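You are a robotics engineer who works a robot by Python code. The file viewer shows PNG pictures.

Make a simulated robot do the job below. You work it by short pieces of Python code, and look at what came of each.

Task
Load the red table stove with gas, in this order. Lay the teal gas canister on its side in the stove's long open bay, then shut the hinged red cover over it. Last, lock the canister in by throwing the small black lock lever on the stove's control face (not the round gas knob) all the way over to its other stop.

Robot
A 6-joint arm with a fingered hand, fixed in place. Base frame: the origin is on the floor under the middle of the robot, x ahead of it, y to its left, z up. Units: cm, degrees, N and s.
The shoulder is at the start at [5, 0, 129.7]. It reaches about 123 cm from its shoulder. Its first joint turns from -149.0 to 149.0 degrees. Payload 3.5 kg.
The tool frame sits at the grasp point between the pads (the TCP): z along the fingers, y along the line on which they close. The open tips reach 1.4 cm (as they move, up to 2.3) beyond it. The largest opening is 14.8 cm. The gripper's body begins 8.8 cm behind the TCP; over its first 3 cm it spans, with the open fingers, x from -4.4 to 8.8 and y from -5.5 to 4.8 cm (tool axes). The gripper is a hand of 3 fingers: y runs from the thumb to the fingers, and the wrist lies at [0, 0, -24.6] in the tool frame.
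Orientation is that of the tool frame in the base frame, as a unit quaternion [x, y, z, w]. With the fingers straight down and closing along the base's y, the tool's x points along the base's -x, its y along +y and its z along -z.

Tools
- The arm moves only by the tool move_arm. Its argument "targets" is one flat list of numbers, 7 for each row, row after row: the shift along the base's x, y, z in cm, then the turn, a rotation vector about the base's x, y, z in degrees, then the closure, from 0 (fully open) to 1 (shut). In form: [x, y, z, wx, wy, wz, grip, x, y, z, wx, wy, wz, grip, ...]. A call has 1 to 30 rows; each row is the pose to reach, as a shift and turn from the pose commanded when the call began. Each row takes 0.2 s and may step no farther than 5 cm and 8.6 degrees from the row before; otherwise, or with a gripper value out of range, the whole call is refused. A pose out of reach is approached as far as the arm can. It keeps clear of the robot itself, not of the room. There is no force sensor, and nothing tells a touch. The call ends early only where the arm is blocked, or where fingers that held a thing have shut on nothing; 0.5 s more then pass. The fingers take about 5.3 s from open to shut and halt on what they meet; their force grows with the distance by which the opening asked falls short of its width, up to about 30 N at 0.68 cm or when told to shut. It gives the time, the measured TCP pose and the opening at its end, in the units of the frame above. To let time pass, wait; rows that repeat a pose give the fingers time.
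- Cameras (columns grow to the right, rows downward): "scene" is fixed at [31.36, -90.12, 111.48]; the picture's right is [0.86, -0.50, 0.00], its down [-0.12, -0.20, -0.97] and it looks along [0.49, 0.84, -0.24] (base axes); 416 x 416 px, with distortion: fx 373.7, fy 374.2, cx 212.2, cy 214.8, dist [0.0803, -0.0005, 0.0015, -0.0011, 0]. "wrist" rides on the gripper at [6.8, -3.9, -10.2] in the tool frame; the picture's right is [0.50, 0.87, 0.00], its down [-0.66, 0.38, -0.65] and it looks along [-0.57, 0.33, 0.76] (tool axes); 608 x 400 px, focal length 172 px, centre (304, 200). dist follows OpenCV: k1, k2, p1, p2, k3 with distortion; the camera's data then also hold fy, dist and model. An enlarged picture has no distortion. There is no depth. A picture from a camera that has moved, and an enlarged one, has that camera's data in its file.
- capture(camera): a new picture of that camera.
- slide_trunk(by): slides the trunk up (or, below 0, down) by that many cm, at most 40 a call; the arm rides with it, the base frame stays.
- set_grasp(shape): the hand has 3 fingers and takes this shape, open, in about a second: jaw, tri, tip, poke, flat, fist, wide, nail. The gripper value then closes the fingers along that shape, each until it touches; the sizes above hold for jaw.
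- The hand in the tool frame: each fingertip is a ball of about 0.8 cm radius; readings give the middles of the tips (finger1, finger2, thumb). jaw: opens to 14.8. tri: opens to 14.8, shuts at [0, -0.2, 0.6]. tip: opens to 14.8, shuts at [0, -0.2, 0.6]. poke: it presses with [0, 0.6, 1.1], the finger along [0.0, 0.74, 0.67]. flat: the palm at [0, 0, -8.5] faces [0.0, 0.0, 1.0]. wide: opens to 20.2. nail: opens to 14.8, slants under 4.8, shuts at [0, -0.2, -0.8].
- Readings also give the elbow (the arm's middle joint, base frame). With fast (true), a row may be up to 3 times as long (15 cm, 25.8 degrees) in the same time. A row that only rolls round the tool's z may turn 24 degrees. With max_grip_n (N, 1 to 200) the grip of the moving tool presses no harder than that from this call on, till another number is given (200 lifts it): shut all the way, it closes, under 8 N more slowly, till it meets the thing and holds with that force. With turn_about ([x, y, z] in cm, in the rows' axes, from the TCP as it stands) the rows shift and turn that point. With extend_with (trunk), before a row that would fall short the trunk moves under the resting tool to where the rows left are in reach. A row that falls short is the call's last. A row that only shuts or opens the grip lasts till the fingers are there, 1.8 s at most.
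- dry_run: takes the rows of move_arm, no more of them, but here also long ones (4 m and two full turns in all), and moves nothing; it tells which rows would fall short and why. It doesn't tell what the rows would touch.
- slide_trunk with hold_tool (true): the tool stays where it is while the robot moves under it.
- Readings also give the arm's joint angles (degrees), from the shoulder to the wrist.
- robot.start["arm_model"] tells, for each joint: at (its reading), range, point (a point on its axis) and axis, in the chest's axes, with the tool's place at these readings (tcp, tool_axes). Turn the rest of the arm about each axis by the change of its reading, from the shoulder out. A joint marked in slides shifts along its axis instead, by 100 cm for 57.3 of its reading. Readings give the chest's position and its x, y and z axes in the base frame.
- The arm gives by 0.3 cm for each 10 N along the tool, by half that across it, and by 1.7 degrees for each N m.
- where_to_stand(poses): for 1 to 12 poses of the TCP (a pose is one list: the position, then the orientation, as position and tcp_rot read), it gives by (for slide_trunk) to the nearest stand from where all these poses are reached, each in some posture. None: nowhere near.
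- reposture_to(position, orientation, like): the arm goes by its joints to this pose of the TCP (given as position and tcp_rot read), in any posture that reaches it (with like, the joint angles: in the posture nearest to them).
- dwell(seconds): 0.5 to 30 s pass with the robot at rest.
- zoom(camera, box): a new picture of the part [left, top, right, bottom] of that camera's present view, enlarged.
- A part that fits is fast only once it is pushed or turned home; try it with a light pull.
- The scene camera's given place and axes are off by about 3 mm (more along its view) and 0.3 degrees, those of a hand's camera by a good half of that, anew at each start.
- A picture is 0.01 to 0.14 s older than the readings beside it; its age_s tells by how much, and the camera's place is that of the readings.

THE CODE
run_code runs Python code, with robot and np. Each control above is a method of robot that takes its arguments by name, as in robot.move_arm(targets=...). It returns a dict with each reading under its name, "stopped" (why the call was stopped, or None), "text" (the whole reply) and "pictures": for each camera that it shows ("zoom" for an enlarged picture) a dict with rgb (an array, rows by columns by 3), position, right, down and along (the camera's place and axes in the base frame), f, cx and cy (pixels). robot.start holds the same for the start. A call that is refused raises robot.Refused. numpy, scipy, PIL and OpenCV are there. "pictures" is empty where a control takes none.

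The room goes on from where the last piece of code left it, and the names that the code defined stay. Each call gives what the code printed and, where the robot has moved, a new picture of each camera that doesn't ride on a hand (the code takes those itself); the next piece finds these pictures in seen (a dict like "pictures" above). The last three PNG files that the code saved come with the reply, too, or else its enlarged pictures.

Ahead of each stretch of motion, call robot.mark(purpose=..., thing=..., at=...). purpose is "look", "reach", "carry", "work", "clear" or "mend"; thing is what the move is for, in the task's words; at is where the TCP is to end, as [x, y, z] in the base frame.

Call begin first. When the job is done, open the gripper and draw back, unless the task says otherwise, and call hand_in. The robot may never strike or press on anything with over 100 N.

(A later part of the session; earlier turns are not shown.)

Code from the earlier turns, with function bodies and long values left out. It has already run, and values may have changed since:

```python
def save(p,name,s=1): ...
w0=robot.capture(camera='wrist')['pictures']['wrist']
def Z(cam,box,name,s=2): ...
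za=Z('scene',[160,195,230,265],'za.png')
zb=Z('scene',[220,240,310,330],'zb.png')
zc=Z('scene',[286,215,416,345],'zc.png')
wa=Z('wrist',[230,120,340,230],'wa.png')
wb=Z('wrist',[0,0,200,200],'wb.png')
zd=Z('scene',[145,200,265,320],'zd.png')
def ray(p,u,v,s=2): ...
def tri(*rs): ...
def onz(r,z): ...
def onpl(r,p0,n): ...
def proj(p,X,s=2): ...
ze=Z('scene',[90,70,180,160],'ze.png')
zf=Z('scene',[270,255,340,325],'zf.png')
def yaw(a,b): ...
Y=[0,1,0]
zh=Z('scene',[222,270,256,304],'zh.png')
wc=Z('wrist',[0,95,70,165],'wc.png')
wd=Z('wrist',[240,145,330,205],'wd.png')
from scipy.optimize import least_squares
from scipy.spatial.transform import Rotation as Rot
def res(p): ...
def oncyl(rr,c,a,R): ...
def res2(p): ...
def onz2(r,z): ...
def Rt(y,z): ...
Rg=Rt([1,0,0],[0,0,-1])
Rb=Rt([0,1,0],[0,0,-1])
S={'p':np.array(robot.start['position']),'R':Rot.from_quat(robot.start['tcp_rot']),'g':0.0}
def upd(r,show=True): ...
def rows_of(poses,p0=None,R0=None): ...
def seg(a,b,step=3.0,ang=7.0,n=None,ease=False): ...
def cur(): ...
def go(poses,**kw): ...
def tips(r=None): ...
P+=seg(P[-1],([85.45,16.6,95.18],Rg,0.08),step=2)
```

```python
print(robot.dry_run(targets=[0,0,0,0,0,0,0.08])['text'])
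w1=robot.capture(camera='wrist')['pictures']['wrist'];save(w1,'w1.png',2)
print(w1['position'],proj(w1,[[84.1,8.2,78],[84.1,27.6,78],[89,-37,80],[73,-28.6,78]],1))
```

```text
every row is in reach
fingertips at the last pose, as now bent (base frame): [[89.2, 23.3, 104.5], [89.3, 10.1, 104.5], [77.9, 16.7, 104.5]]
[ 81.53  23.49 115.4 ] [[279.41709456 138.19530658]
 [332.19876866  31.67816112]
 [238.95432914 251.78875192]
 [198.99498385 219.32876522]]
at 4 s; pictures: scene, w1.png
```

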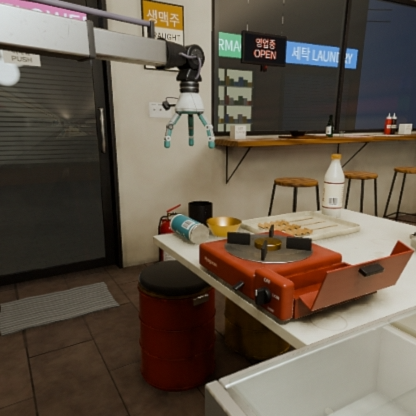

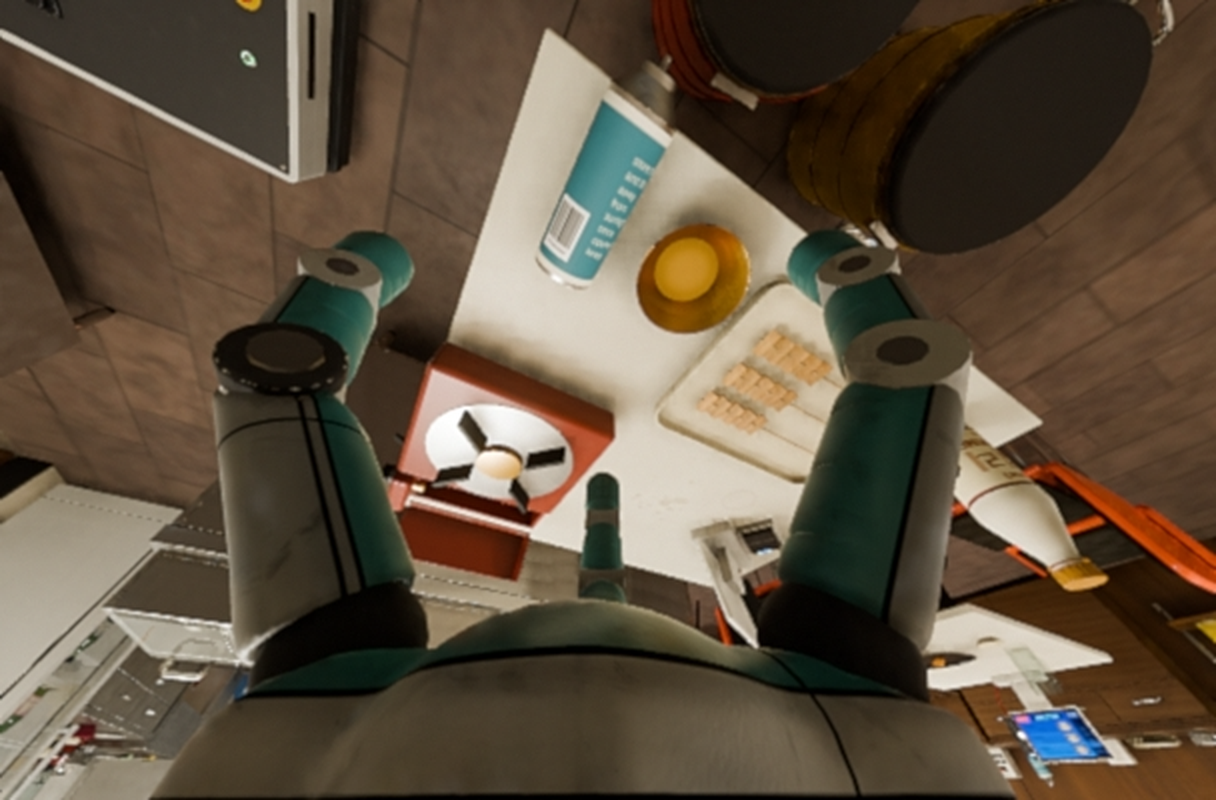

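```python
we=Z('wrist',[185,230,285,296],'we.png')
wf=Z('wrist',[180,205,240,265],'wf.png')
wg=Z('wrist',[250,20,390,170],'wg.png')
```

```text
we.png (400, 608, 3) 1044.9 722.2 -181.8
wf.png (400, 608, 3) 1149.4 930.7 -33.3
wg.png (400, 608, 3) 459.8 261.3 480.0
at 4 s; pictures: we.png, wf.png, wg.png
```

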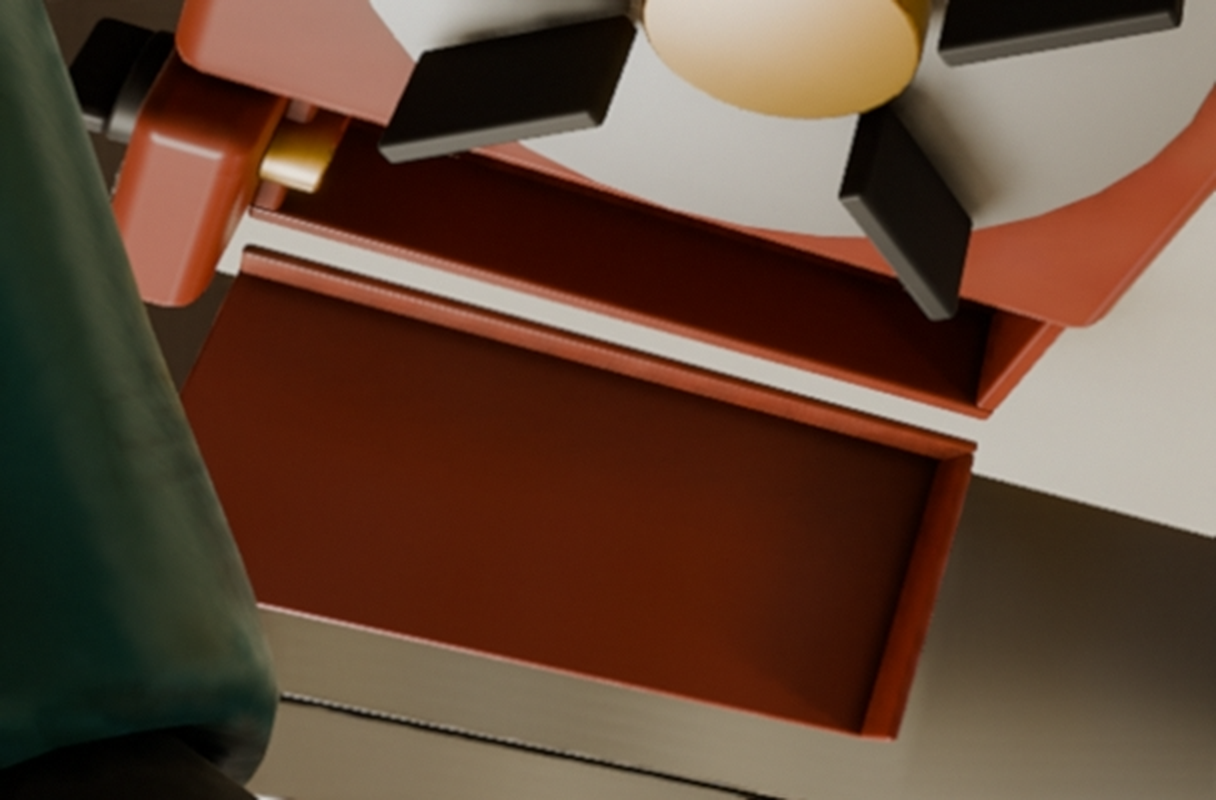

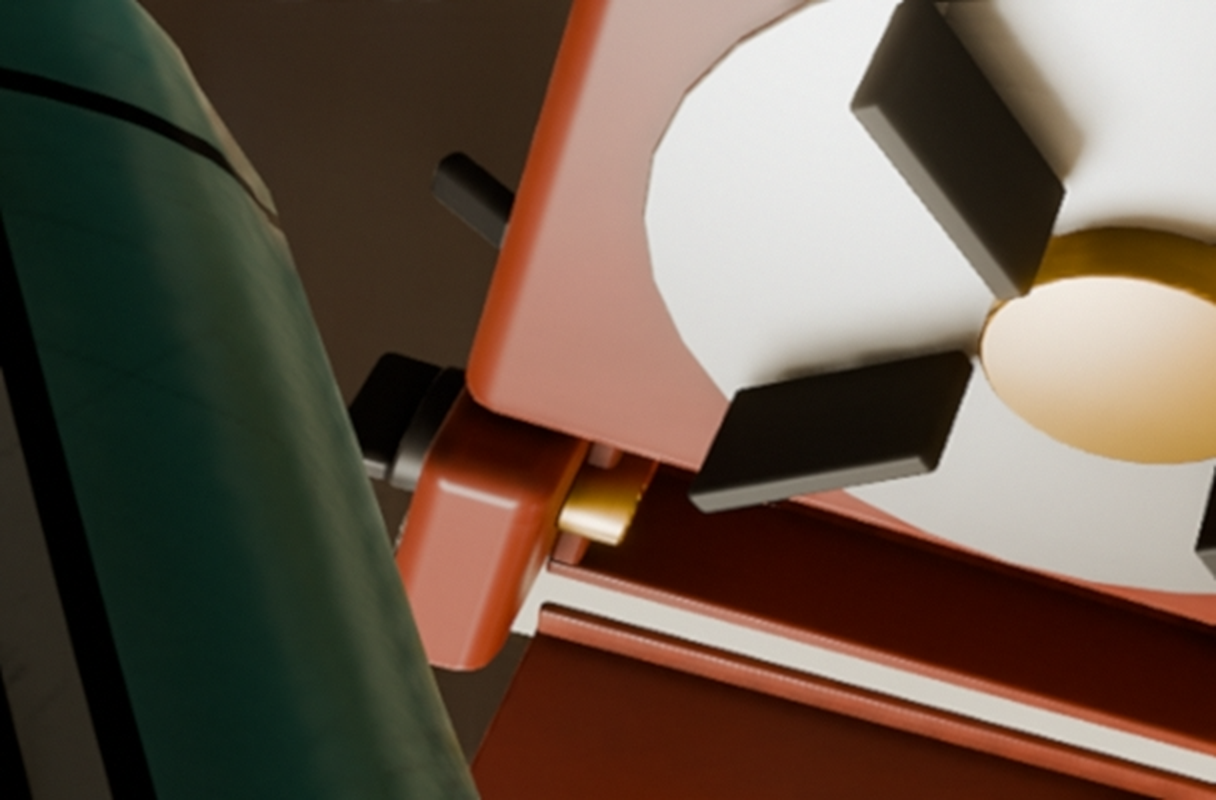

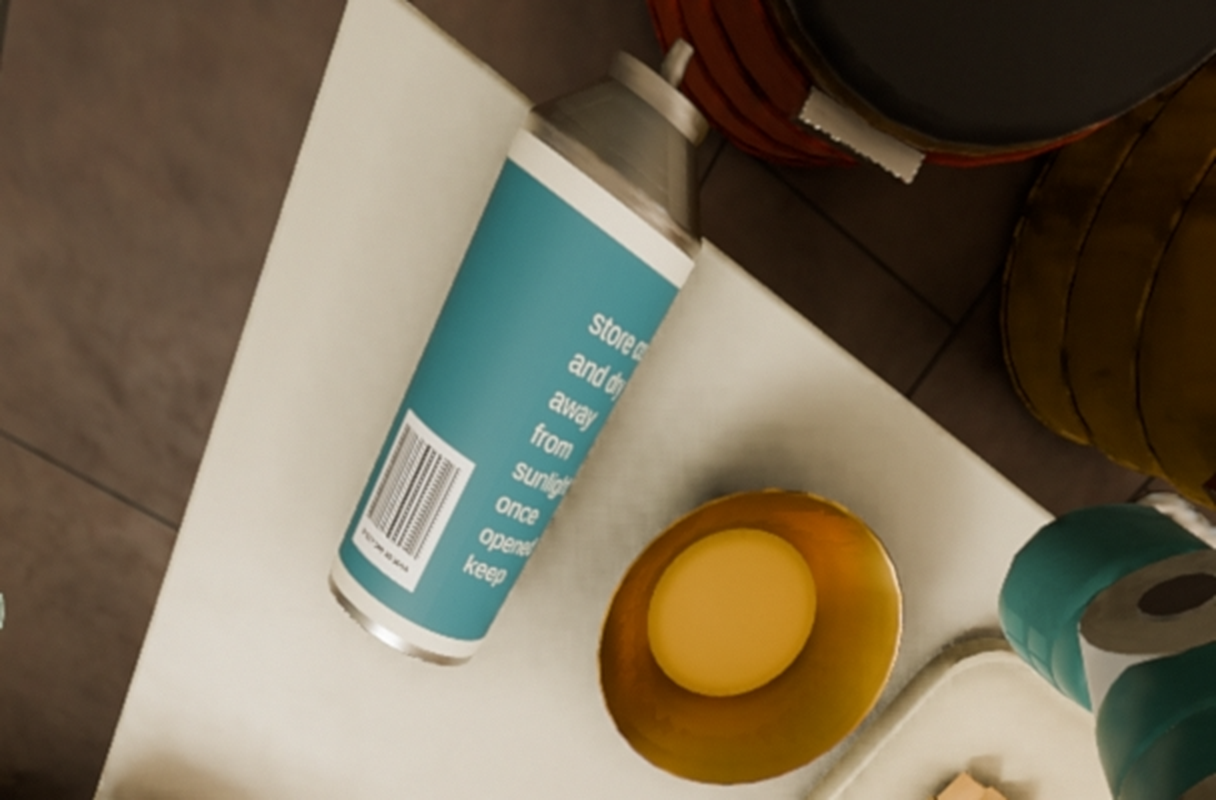

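```python
print('barcode',tri(ray(wg,413,591),ray(za,420,334),ray(wd,259,351)),tri(ray(wg,475,463),ray(za,337,294),ray(wd,519,469)),tri(ray(wg,410,409),ray(za,254,369),ray(wd,590,304)))
print('barcode wrist only',tri(ray(wg,413,591),ray(wd,259,351)),tri(ray(wg,475,463),ray(wd,519,469)))
print('stem',tri(ray(wg,686,43),ray(wd,1064,633)))
print('wall front corner',tri(ray(we,250,213),ray(zf,303,522)))
print('cover low edge front',tri(ray(we,245,249),ray(zf,343,494)))
print('cover top far',tri(ray(we,895,739),ray(zc,812,226)))
print('lever tip',tri(ray(wf,440,170),ray(zh,298,466)))
print('support',tri(ray(we,941,318),ray(zc,175,150)),tri(ray(we,385,155),ray(zb,395,80)))
print('ctl top back outer',tri(ray(we,185,304),ray(zf,282,338)))
print('socket end',onpl(ray(we,325,165),[0,-37.5,0],Y),onpl(ray(we,316,191),[0,-37.5,0],Y))
print('wall far corner outer/inner',onz(ray(we,989,418),79.7),onz(ray(we,978,402),79.7),'front inner',onz(ray(we,278,210),79.7),onz(ray(we,600,305),79.7),onz(ray(we,600,313),79.7))
print('body edge',onz(ray(we,300,102),81.2),onz(ray(we,1040,320),81.2))
print('knob',tri(ray(wf,365,465),ray(zb,333,466)))
```

```text
barcode (array([83.88, 10.91, 81.06]), [0.28, 0.1, 0.29]) (array([83.86, 15.8 , 81.08]), [0.28, 0.09, 0.29]) (array([81.26, 15.76, 79.29]), [0.28, 0.11, 0.29])
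barcode wrist only (array([84.01, 10.83, 80.64]), [0.25, 0.25]) (array([83.98, 15.78, 80.7 ]), [0.26, 0.26])
stem (array([84.26, 27.98, 77.52]), [0.23, 0.23])
wall front corner (array([ 77.62, -41.53,  79.33]), [0.07, 0.07])
cover low edge front (array([ 77.86, -42.19,  80.06]), [0.01, 0.01])
cover top far (array([102.05, -48.09,  86.95]), [0.23, 0.23])
lever tip (array([ 72.22, -28.81,  77.41]), [0.1, 0.1])
support (array([ 95.27, -27.5 ,  84.71]), [0.07, 0.07]) (array([ 80.61, -27.49,  84.67]), [0.0, 0.0])
ctl top back outer (array([ 77.13, -41.41,  82.55]), [0.01, 0.01])
socket end [ 79.04 -37.5   79.48] [ 79.13 -37.5   80.33]
wall far corner outer/inner [101.08 -40.68  79.7 ] [100.37 -39.9   79.7 ] front inner [ 78.3  -40.19  79.7 ] [ 87.98 -40.44  79.7 ] [ 88.1 -40.9  79.7]
body edge [ 78.01 -31.94  81.2 ] [ 99.39 -31.8   81.2 ]
knob (array([ 72.61, -36.6 ,  80.44]), [0.41, 0.41])
at 4 s; pictures: none, as the robot has not moved
```

```python
robot.mark(purpose='reach',thing='teal gas canister',at=[85.45,16.7,78.5])
r=upd(robot.slide_trunk(by=-26.6));print(tips())
w2=robot.capture(camera='wrist')['pictures']['wrist'];save(w2,'w2.png',2)
zi=Z('scene',[155,185,230,260],'zi.png')
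```

```text
t: 7.2
position: [85.57, 16.68, 78.51]
tcp_rot: [0.706, 0.708, -0.002, -0.001]
grip_width: 13.68
shape: jaw
fingertips: [[6.58, 3.84, 0.61], [-6.62, 3.74, 0.65], [-0.07, -7.62, 0.65]]
joint angles: [-11.8, 0.0, 11.0, 11.0, 0.0, -90.3, 11.5]
elbow: [75.73, 14.89, 102.89]
trunk travel left (down, up): [-54.6, 42.4]
chest position: [0.03, 0.03, 103.13]
chest axes: [[1.0, 0.0, 0.0], [0.0, 1.0, -0.0001], [0.0, 0.0001, 1.0]]
[[89.39 23.27 77.87]
 [89.33 10.07 77.85]
 [77.95 16.59 77.89]]
zi.png (416, 416, 3) 2076.8 316.9 165.4
at 7 s; pictures: scene, w2.png, zi.png
```

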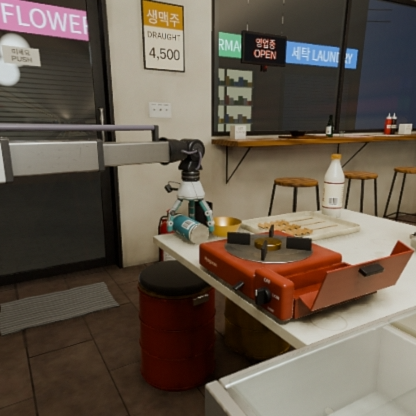

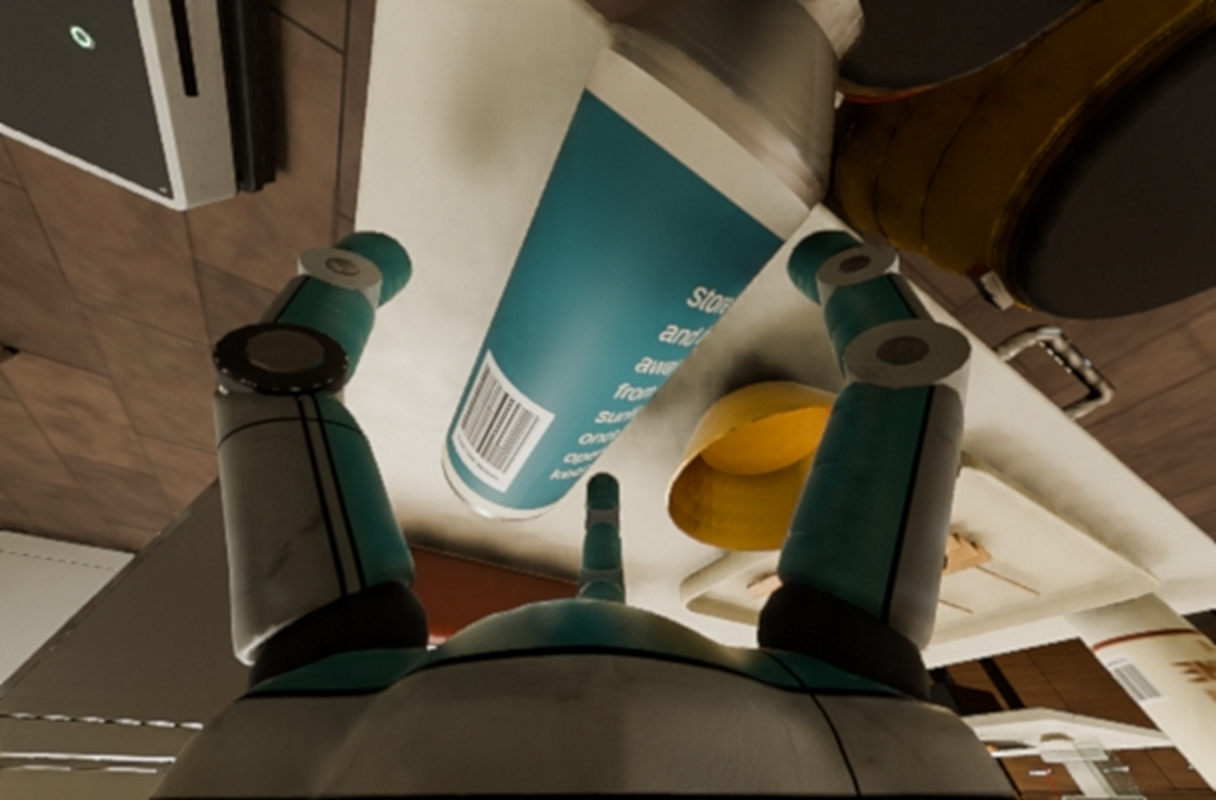

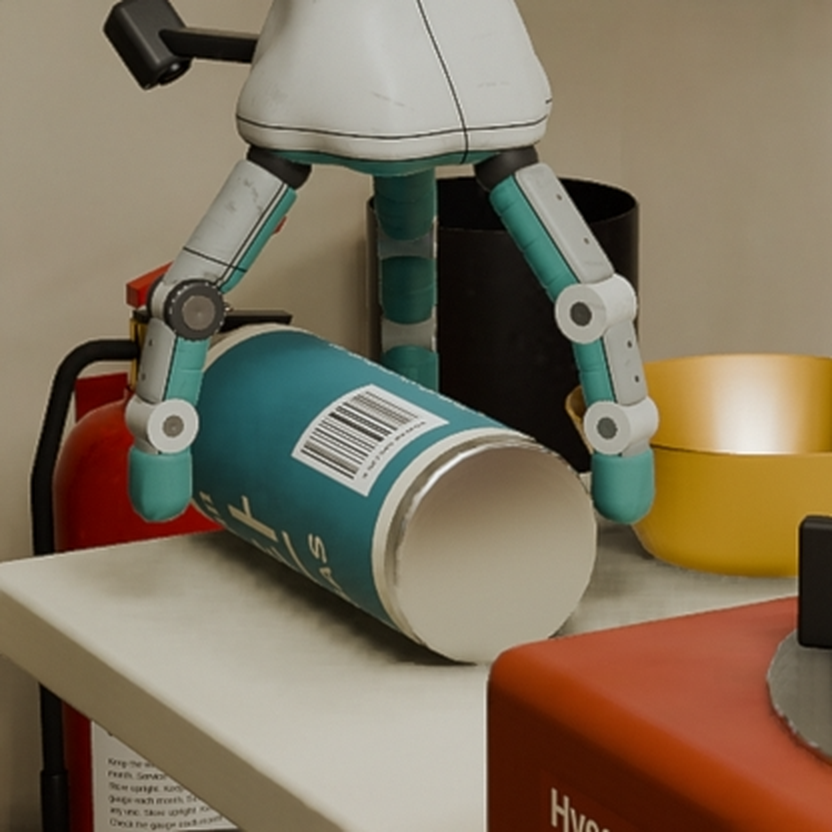

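```python
print(tri(ray(w2,554,414),ray(wd,519,469)),tri(ray(w2,554,414),ray(za,337,294)),tri(ray(w2,554,414),ray(wg,475,463)))
print(proj(zi,tips()))
sil=[ray(w2,586,89),ray(w2,470,380),ray(w2,783,240),ray(w2,590,468)]
def res(p):
    c=np.array([p[0],16,p[1]]);a=np.array([p[2],1,0]);a/=np.linalg.norm(a)
    out=[]
    for o,d in sil:
        n=np.cross(d,a);n/=np.linalg.norm(n);out.append(abs((o-c)@n)-3.26)
    return out
rr=least_squares(res,[84,78,0]);print(rr.x,rr.fun.round(2))
```

```text
(array([84.06, 15.64, 80.56]), [0.16, 0.16]) (array([83.89, 16.11, 81.03]), [0.12, 0.12]) (array([83.83, 16.04, 80.86]), [0.0, 0.0])
[[421.6468058  413.28094793]
 [628.77161931 514.82733963]
 [176.11360596 514.19665784]]
[ 8.42343891e+01  7.74337492e+01 -9.62687325e-03] [-0.03  0.03 -0.03  0.03]
at 7 s; pictures: none, as the robot has not moved
```

```python
robot.mark(purpose='reach',thing='teal gas canister',at=[85.55,16.7,78.0])
r=upd(robot.slide_trunk(by=-0.5),False)
r=go([(S['p'],S['R'],0.36),(S['p'],S['R'],1.0)],max_grip_n=20);print(tips())
w3=robot.capture(camera='wrist')['pictures']['wrist'];save(w3,'w3.png',2)
zj=Z('scene',[155,185,230,260],'zj.png');rj=r
```

```text
stopped: None
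t: 9.6
position: [85.52, 16.78, 77.93]
tcp_rot: [0.706, 0.708, -0.002, 0.0]
grip_width: 7.35
shape: jaw
fingertips: [[2.27, 2.1, 0.29], [-2.29, 2.07, 0.26], [0.02, -5.42, 0.59]]
joint angles: [-11.8, 0.0, 11.0, 11.0, -0.1, -90.2, 11.5]
elbow: [75.96, 14.8, 102.59]
joints allow a turn about the tool's z of: [160.0, -180.0]
trunk travel left (down, up): [-54.1, 42.9]
chest position: [-0.08, -0.02, 102.64]
chest axes: [[1.0, 0.0, -0.0003], [0.0, 1.0, -0.0001], [0.0003, 0.0001, 1.0]]
[[87.61 19.06 77.63]
 [87.6  14.5  77.67]
 [80.1  16.78 77.36]]
zj.png (416, 416, 3) 2076.8 316.9 165.4
at 10 s; pictures: scene, w3.png, zj.png
```

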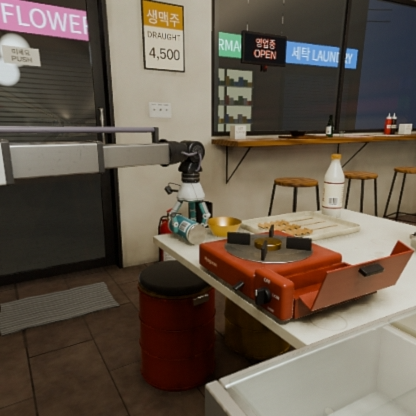

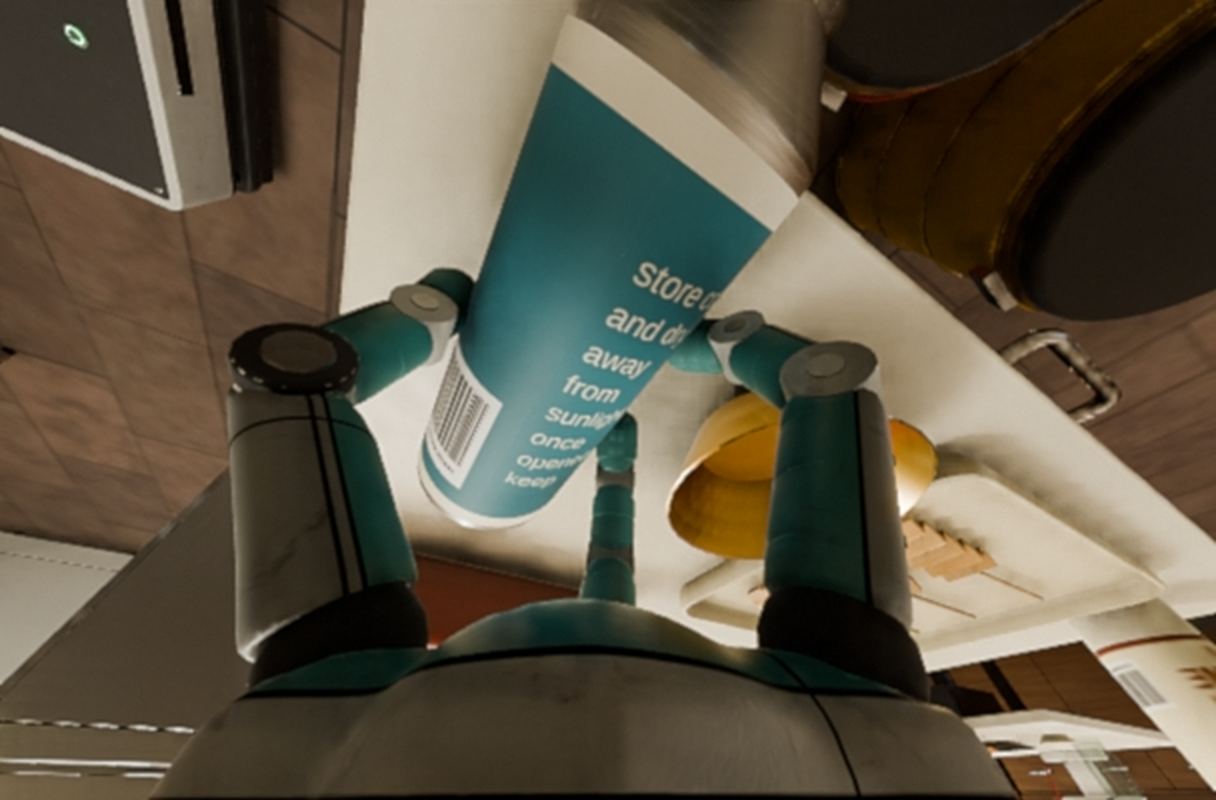

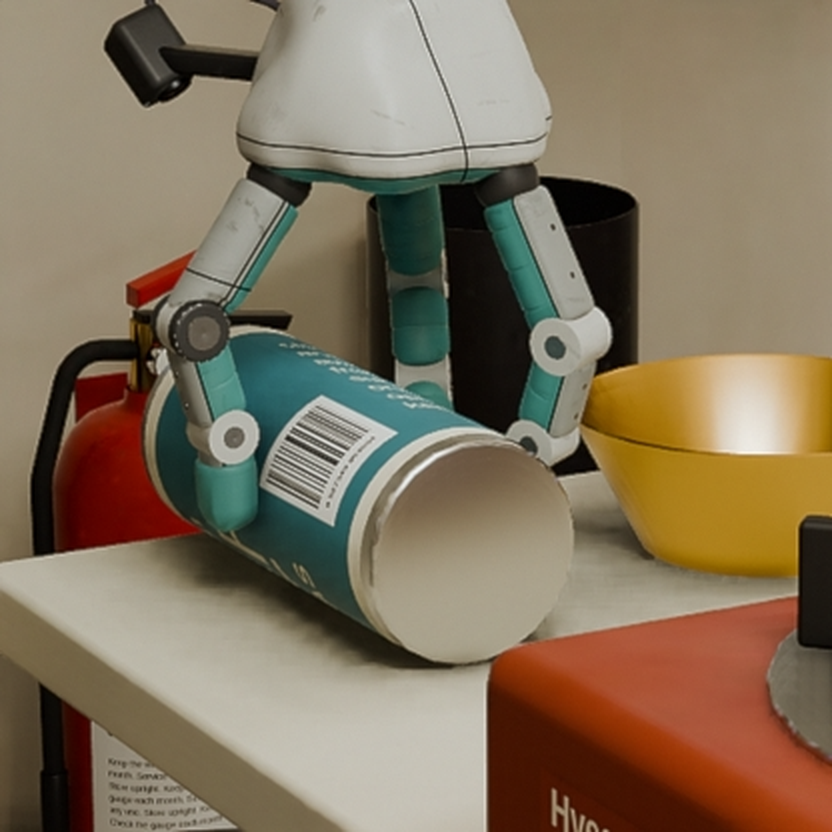

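```python
robot.mark(purpose='carry',thing='teal gas canister',at=[85.5,16.8,91.0])
r=upd(robot.slide_trunk(by=2.0))
w4=robot.capture(camera='wrist')['pictures']['wrist'];save(w4,'w4.png',2)
zk=Z('scene',[155,185,230,260],'zk.png');rk=r
```

```text
t: 10.6
position: [85.54, 16.7, 80.11]
tcp_rot: [0.706, 0.708, -0.002, 0.0]
grip_width: 7.32
shape: jaw
fingertips: [[2.27, 2.1, 0.29], [-2.29, 2.07, 0.26], [0.01, -5.41, 0.67]]
joint angles: [-11.7, 0.0, 11.0, 11.0, -0.1, -90.2, 11.5]
elbow: [75.66, 14.56, 104.66]
trunk travel left (down, up): [-56.1, 40.9]
chest position: [0.04, 0.02, 104.62]
chest axes: [[1.0, 0.0, -0.0003], [0.0, 1.0, -0.0001], [0.0003, 0.0001, 1.0]]
zk.png (416, 416, 3) 2076.8 316.9 165.4
at 11 s; pictures: scene, w4.png, zk.png
```

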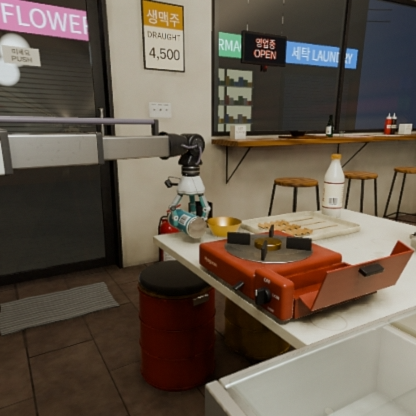

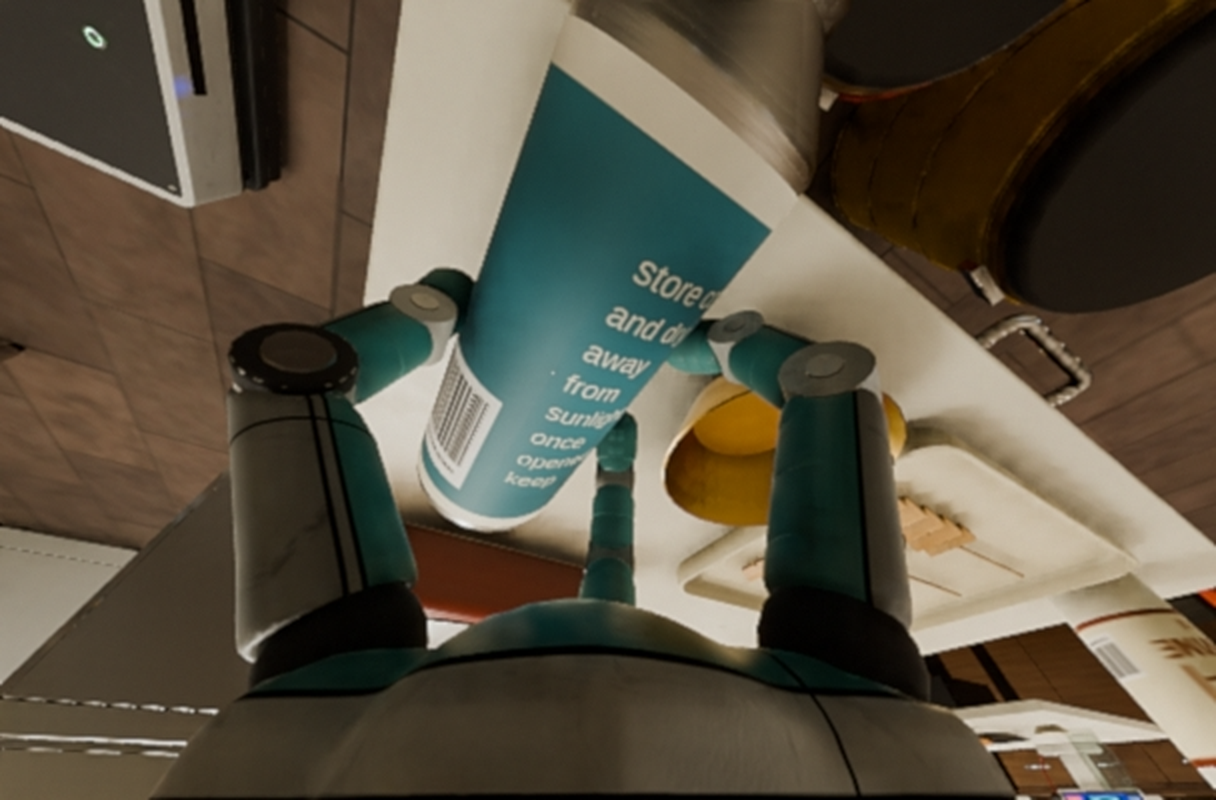

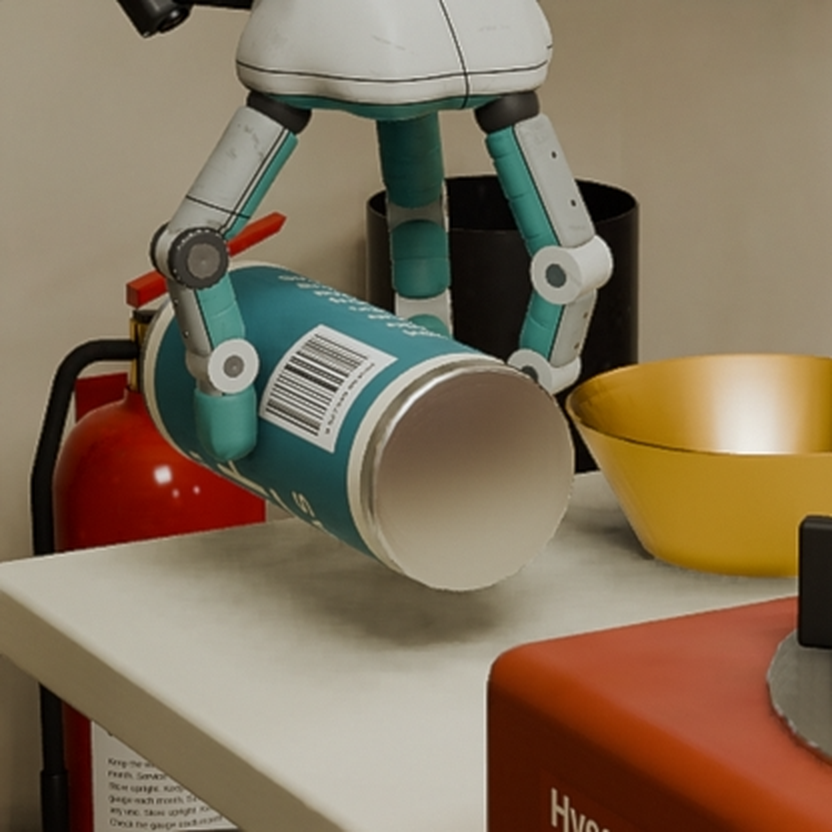

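```python
robot.mark(purpose='carry',thing='teal gas canister',at=[91.0,-35.5,91.0])
r=upd(robot.slide_trunk(by=11.0),False)
z=S['p'][2]
P=seg(cur(),([91.0,-35.5,z],Rb,1.0),step=4,ang=7,ease=True);print(len(P))
print(robot.dry_run(targets=rows_of(P))['text'])
r=go(P);print(tips());rl=r
w5=robot.capture(camera='wrist')['pictures']['wrist'];save(w5,'w5.png',2)
zl=Z('scene',[266,175,416,325],'zl.png')
```

```text
21
every row is in reach
fingertips at the last pose, as now bent (base frame): [[88.7, -33.4, 90.8], [93.3, -33.5, 90.7], [91.0, -41.0, 90.4]]
stopped: None
t: 17.5
position: [90.94, -35.38, 91.18]
tcp_rot: [0.0, 1.0, 0.001, -0.002]
grip_width: 7.5
shape: jaw
fingertips: [[2.43, 1.76, 0.25], [-2.38, 1.81, 0.37], [-0.03, -5.65, 0.54]]
joint angles: [22.3, 0.0, 14.1, 14.1, 0.0, -90.2, -112.3]
elbow: [81.87, -31.5, 115.61]
joints allow a turn about the tool's z of: [280.0, -60.0]
trunk travel left (down, up): [-67.1, 29.9]
chest position: [0.04, -0.01, 115.71]
chest axes: [[1.0, 0.0, -0.0003], [0.0, 1.0, 0.0001], [0.0003, -0.0001, 1.0]]
[[ 88.51 -33.62  90.94]
 [ 93.32 -33.57  90.8 ]
 [ 90.97 -41.03  90.63]]
zl.png (416, 416, 3) 1045.8 -145.9 110.9
at 18 s; pictures: scene, w5.png, zl.png
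```

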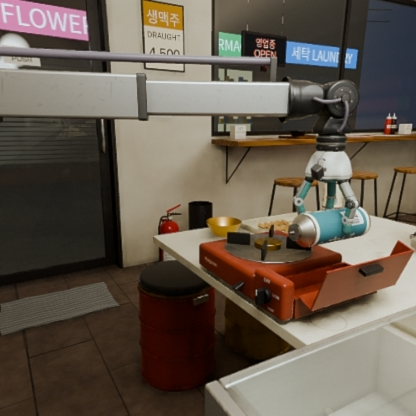

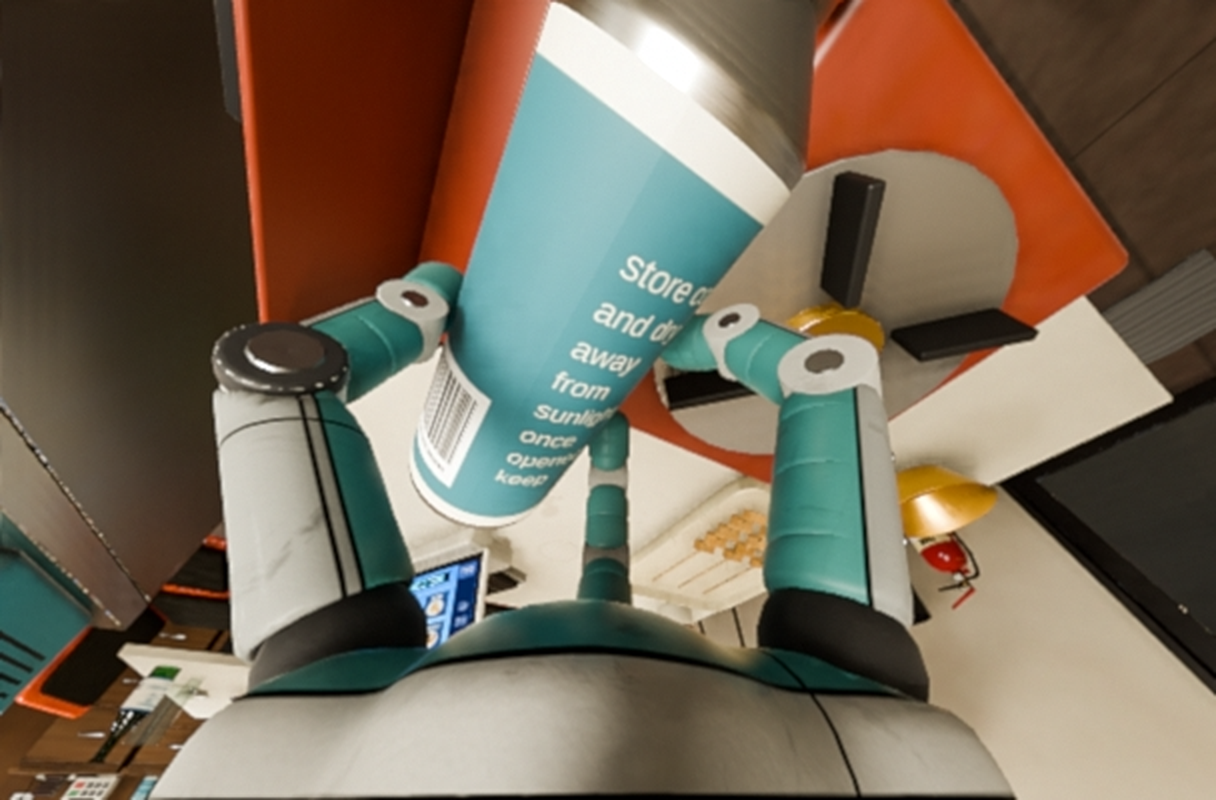

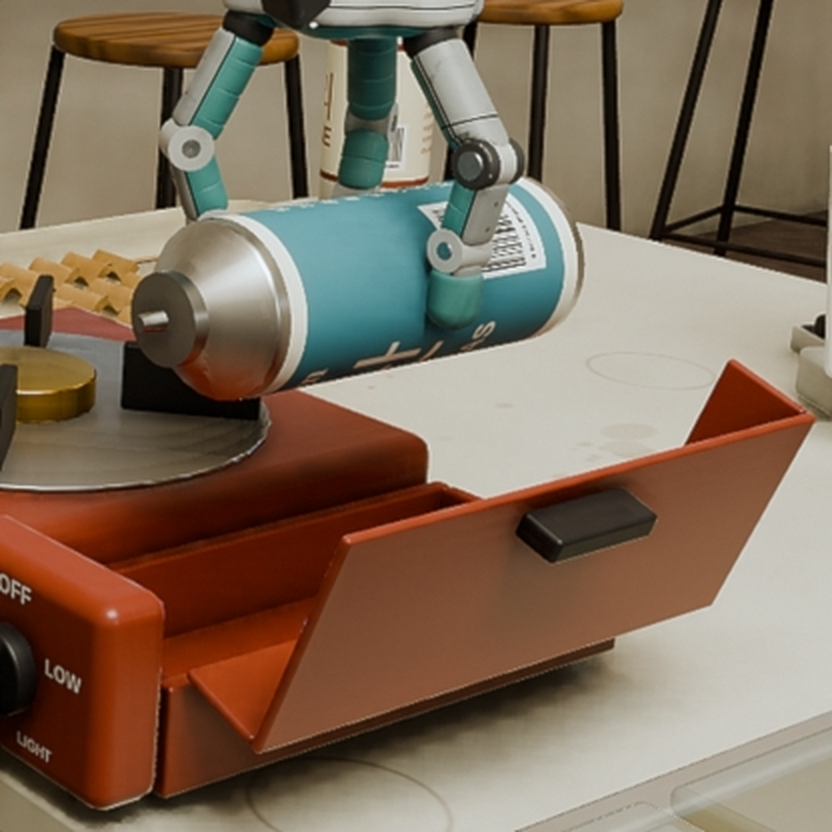

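```python
wh=Z('wrist',[390,60,600,210],'wh.png')
wi=Z('wrist',[100,100,290,270],'wi.png')
zm=Z('scene',[222,205,322,305],'zm.png')
```

```text
wh.png (400, 608, 3) 459.8 -202.7 373.3
wi.png (400, 608, 3) 405.7 560.5 235.3
zm.png (416, 416, 3) 1564.4 -41.1 40.9
at 18 s; pictures: wh.png, wi.png, zm.png
```

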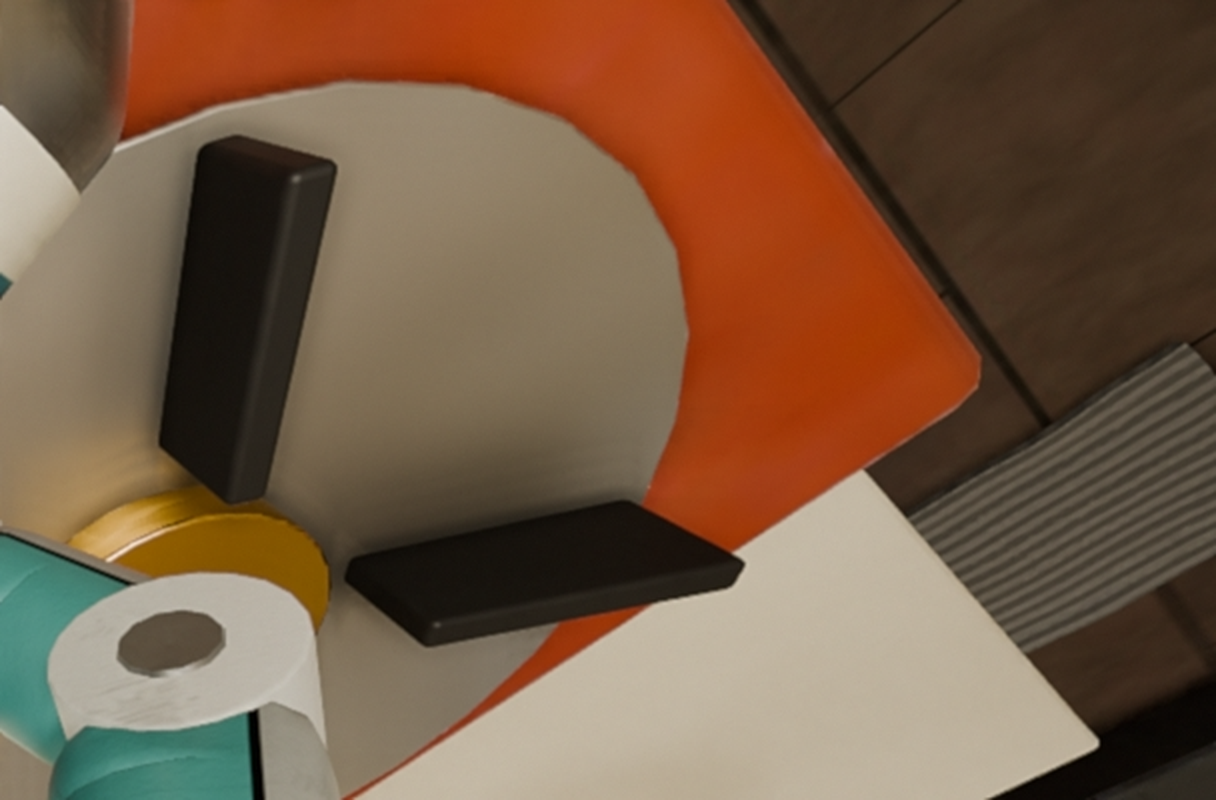

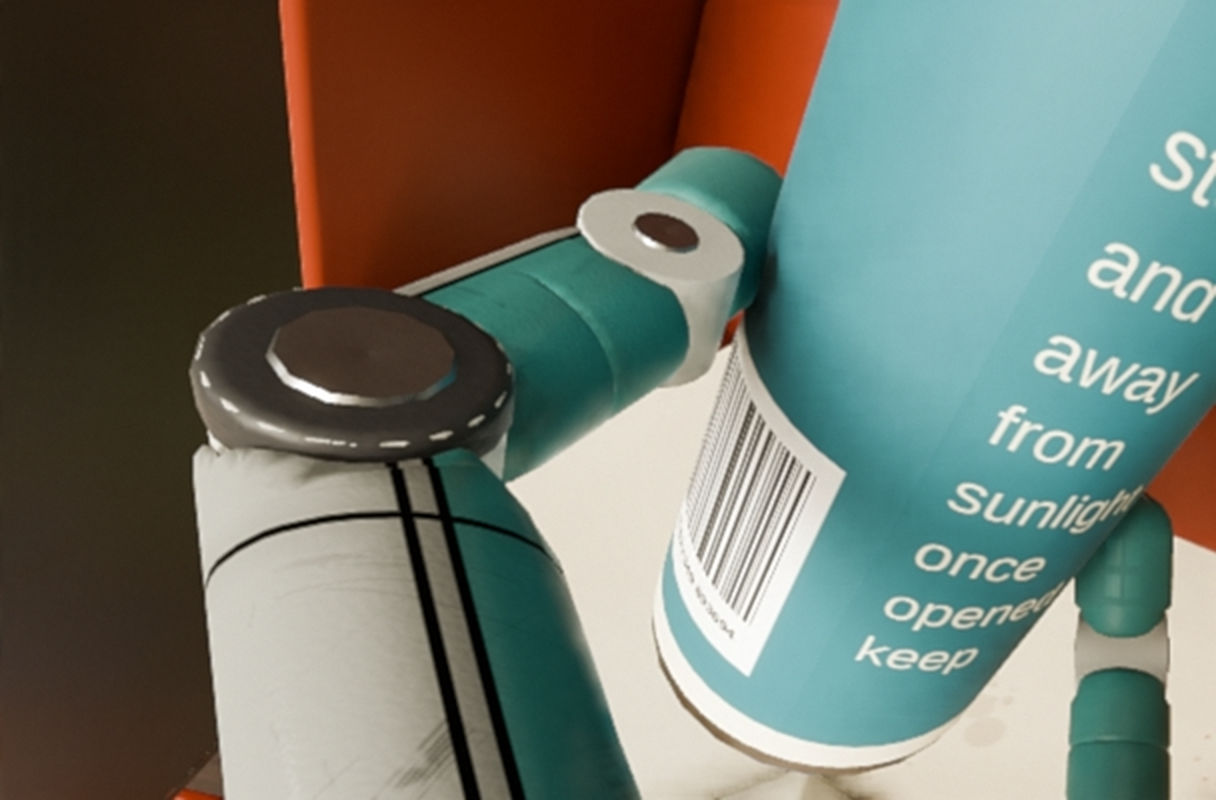

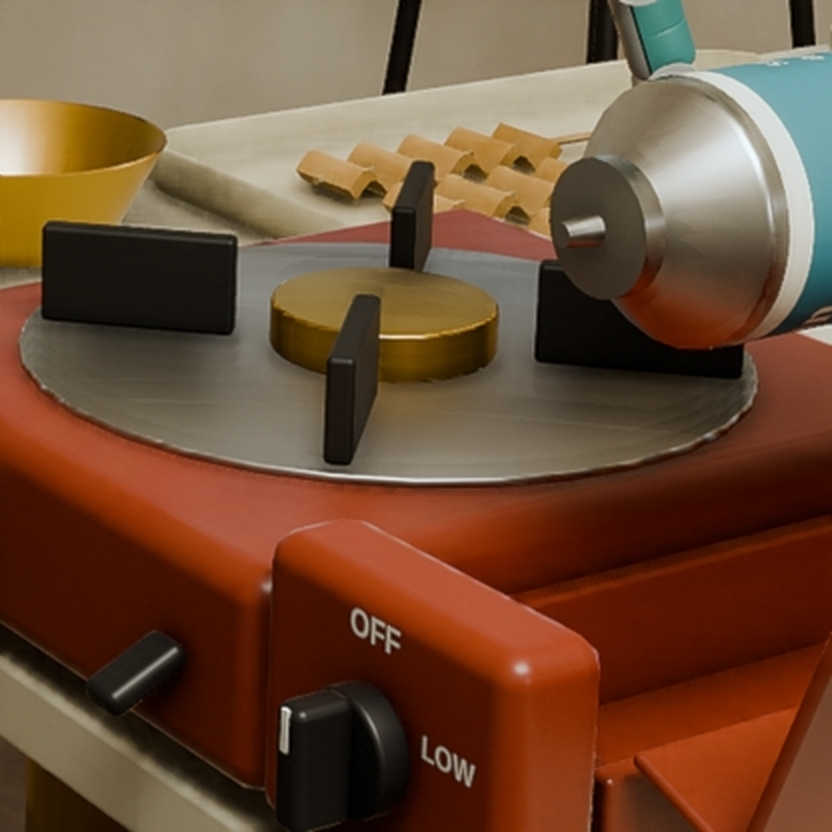

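```python
zn=Z('scene',[285,175,375,265],'zn.png')
wj=Z('wrist',[290,150,400,250],'wj.png')
```

```text
zn.png (416, 416, 3) 1737.0 -333.9 184.2
wj.png (400, 608, 3) 689.6 140.0 200.0
at 18 s; pictures: zn.png, wj.png
```

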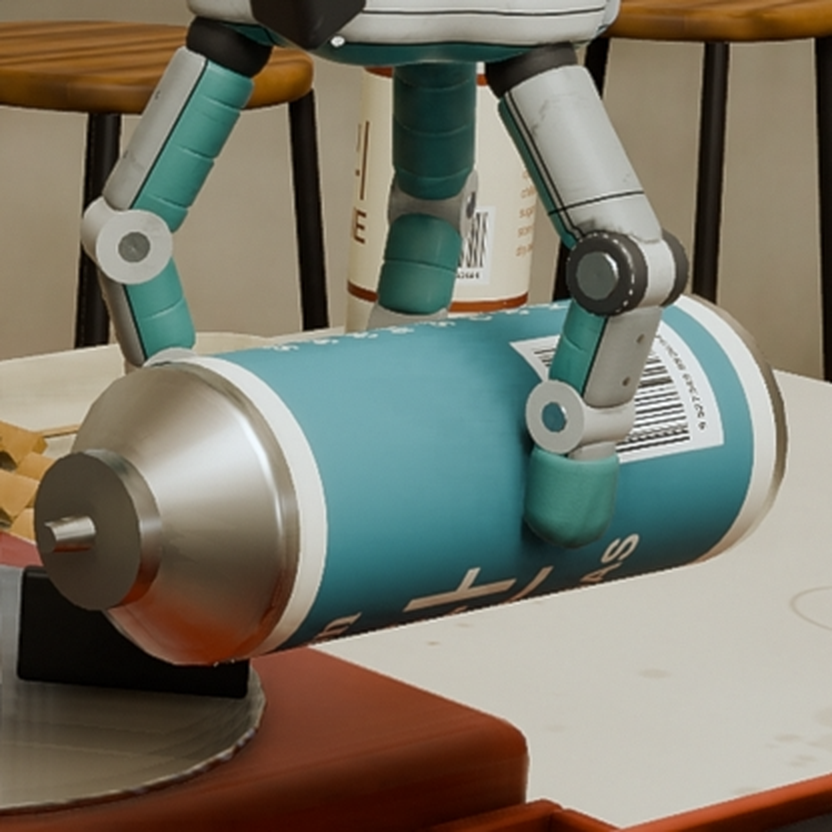

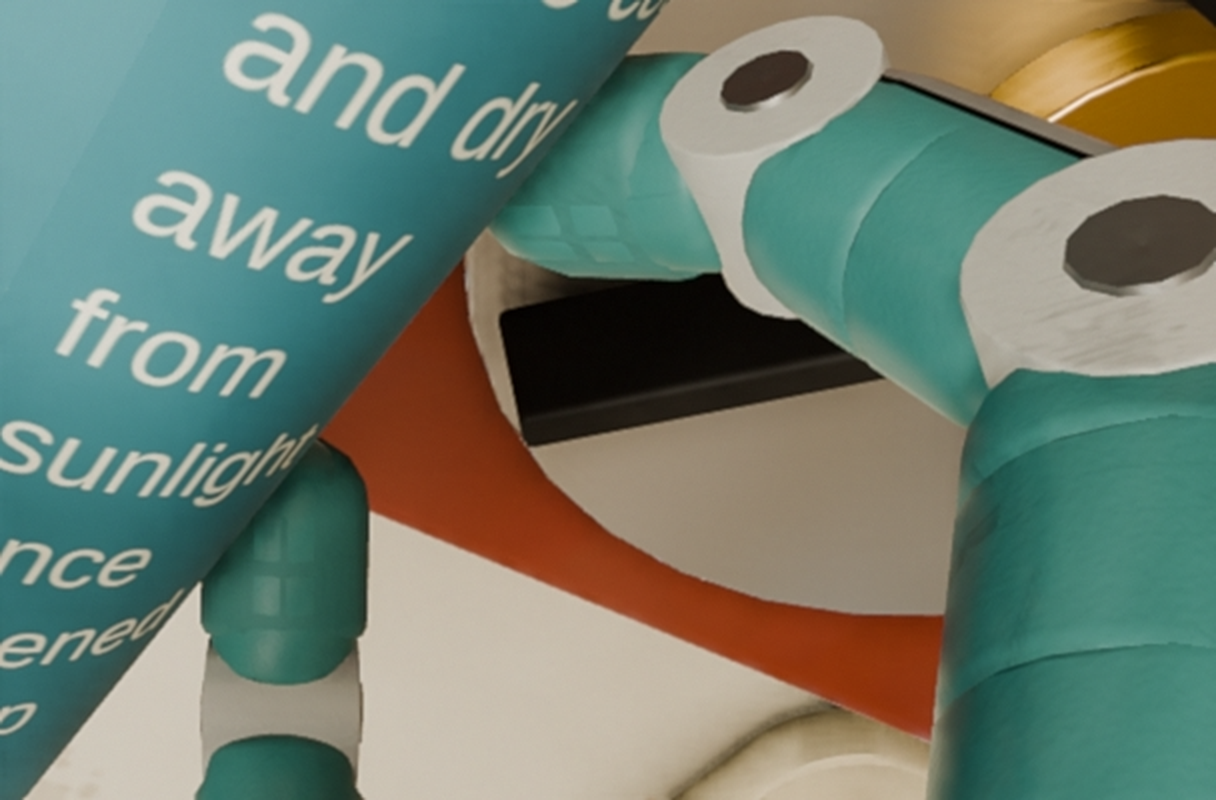

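```python
grp={}
for k,l in enumerate([[w0,wa,wb,wc,wd],[w1,we,wf,wg],[w2],[w3],[w4],[w5,wh,wi,wj]]):
    for p in l: p['grp']=k
obs={
'tc':[(wd,1170,122),(zd,58,254),(w1,548,29),(wh,1099,744)],
'A':[(wd,331,182),(za,334,412)],
'B':[(wd,590,304),(za,254,369),(wg,410,409),(w2,489,349)],
'C':[(wd,519,469),(za,337,294),(wg,475,463),(w2,554,414)],
'D':[(wd,259,351),(za,420,334),(wg,413,591),(w2,504,492)],
's1o':[(zb,395,79),(wh,315,168),(wf,696,503)],
's1i':[(zb,427,8),(wh,246,500),(wf,928,465)],
's2o':[(zm,47,224),(wh,738,574),(wf,860,107),(wb,472,413)],
's2i':[(zm,233,236),(wh,429,634),(wf,1012,295),(wb,364,455)],
's3o':[(zc,173,150),(we,940,318),(wj,527,432),(wc,320,487)],
'tm5':[(wi,360,352),(zn,594,276)],'td5':[(wi,666,230),(zn,553,416)],'fm5':[(wh,171,641),(zn,132,246)],'bc5':[(wi,846,473),(zn,511,343)],
'fm0':[(w0,883,350),(ze,211,530)],'fd0':[(w0,857,261),(ze,178,638)],
'wf':[(we,250,213),(zf,301,522)],'cl':[(we,245,249),(zf,343,494)],'cf':[(we,895,739),(zc,812,226)],
}
tip0=np.array(robot.start['position'])+Rot.from_quat(robot.start['tcp_rot']).apply(robot.start['fingertips'])
known=[(zn,570,505,tips(rl)[2]),(zi,160,493,np.array([77.95,16.59,77.89])),(zi,622,495,np.array([89.33,10.07,77.85])),(ze,545,724,tip0[2]),(ze,177,709,tip0[0]),(ze,616,694,tip0[1])]
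def camM(p):
    M=np.c_[p['right'],p['down'],p['along']];u,s,vt=np.linalg.svd(M);return u@vt
def isscene(p): return abs(p['position'][1]+90.12)<0.01
def corr(p,x):
    M=camM(p);o=np.array(p['position'],float)
    d=x[0:6] if isscene(p) else x[6:12]
    o=o+M@d[:3];M=M@Rot.from_rotvec(np.radians(d[3:])).as_matrix()
    if 'grp' in p:
        e=x[12+6*p['grp']:18+6*p['grp']];o=o+e[:3];M=Rot.from_rotvec(np.radians(e[3:])).as_matrix()@M
    q={k:p[k] for k in ('f','cx','cy','rgb')};q.update(position=o,right=M[:,0],down=M[:,1],along=M[:,2]);return q
def BA(obs,known,NG):
    names=list(obs);n0=12+6*NG
    x0=np.r_[np.zeros(n0),np.concatenate([tri(*[ray(*o) for o in obs[n]])[0] for n in names])]
    sig=np.r_[[.25,.25,.4,.3,.3,.3],[.15]*3,[.17]*3,np.tile([.06]*3+[.12]*3,NG)]
    def f(x):
        out=[x[:n0]/sig];cache={}
        def C(p):
            if id(p) not in cache: cache[id(p)]=corr(p,x)
            return cache[id(p)]
        for i,n in enumerate(names):
            Xp=x[n0+3*i:n0+3*i+3]
            for p,u,v in obs[n]:
                q=C(p);dist=(Xp-q['position'])@q['along'];s=np.hypot(1.5,0.05*2*p['f']/dist)
                out.append((proj(q,Xp)[0]-[u,v])/s)
        for p,u,v,Xp in known:
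            q=C(p);dist=(Xp-q['position'])@q['along'];out.append((proj(q,Xp)[0]-[u,v])/(0.2*2*p['f']/dist))
        return np.concatenate(out)
    r=least_squares(f,x0,loss='soft_l1')
    print('cost',r.cost,len(r.fun),np.abs(r.fun).max());print(r.x[:n0].reshape(-1,6).round(2))
    for i,n in enumerate(names): print(n,r.x[n0+3*i:n0+3*i+3].round(2))
    print(r.fun[-2*len(known):].round(1))
    return r.x
xb=BA(obs,known,6)
def cr(p,u,v): return ray(corr(p,xb),u,v)
```

```text
cost 18.055838023653457 168 2.6010327354840608
[[ 0.06  0.1  -0.58 -0.18  0.09 -0.24]
 [ 0.27  0.13  0.2   0.06  0.04  0.11]
 [ 0.01  0.    0.01  0.   -0.03 -0.05]
 [ 0.01 -0.08 -0.03  0.05  0.04  0.04]
 [-0.01  0.04 -0.05  0.05  0.01 -0.01]
 [-0.    0.    0.   -0.    0.   -0.  ]
 [ 0.   -0.   -0.   -0.   -0.   -0.  ]
 [-0.01  0.04  0.11  0.08 -0.02 -0.01]]
tc [75.15 24.78 73.84]
A [81.58 10.95 78.79]
B [81.57 15.89 78.76]
C [84.2  15.93 80.58]
D [84.21 10.99 80.58]
s1o [ 80.92 -27.68  84.31]
s1i [ 85.06 -23.59  84.33]
s2o [ 80.93 -13.06  84.33]
s2i [ 85.04 -17.1   84.29]
s3o [ 95.61 -27.68  84.37]
tm5 [ 90.12 -42.21  96.04]
td5 [ 90.25 -41.34  92.74]
fm5 [ 85.68 -33.07  95.42]
bc5 [ 91.94 -38.57  93.57]
fm0 [ 61.15  15.64 109.86]
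fd0 [ 60.18  16.27 106.68]
wf [ 77.93 -41.79  78.93]
cl [ 78.19 -42.46  79.66]
cf [102.48 -48.36  86.65]
[-1.6 -0.2  1.3  0.3 -0.4  0.3 -0.5  0.4  0.6 -0.3 -0.4 -0.1]
at 18 s; pictures: none, as the robot has not moved
```

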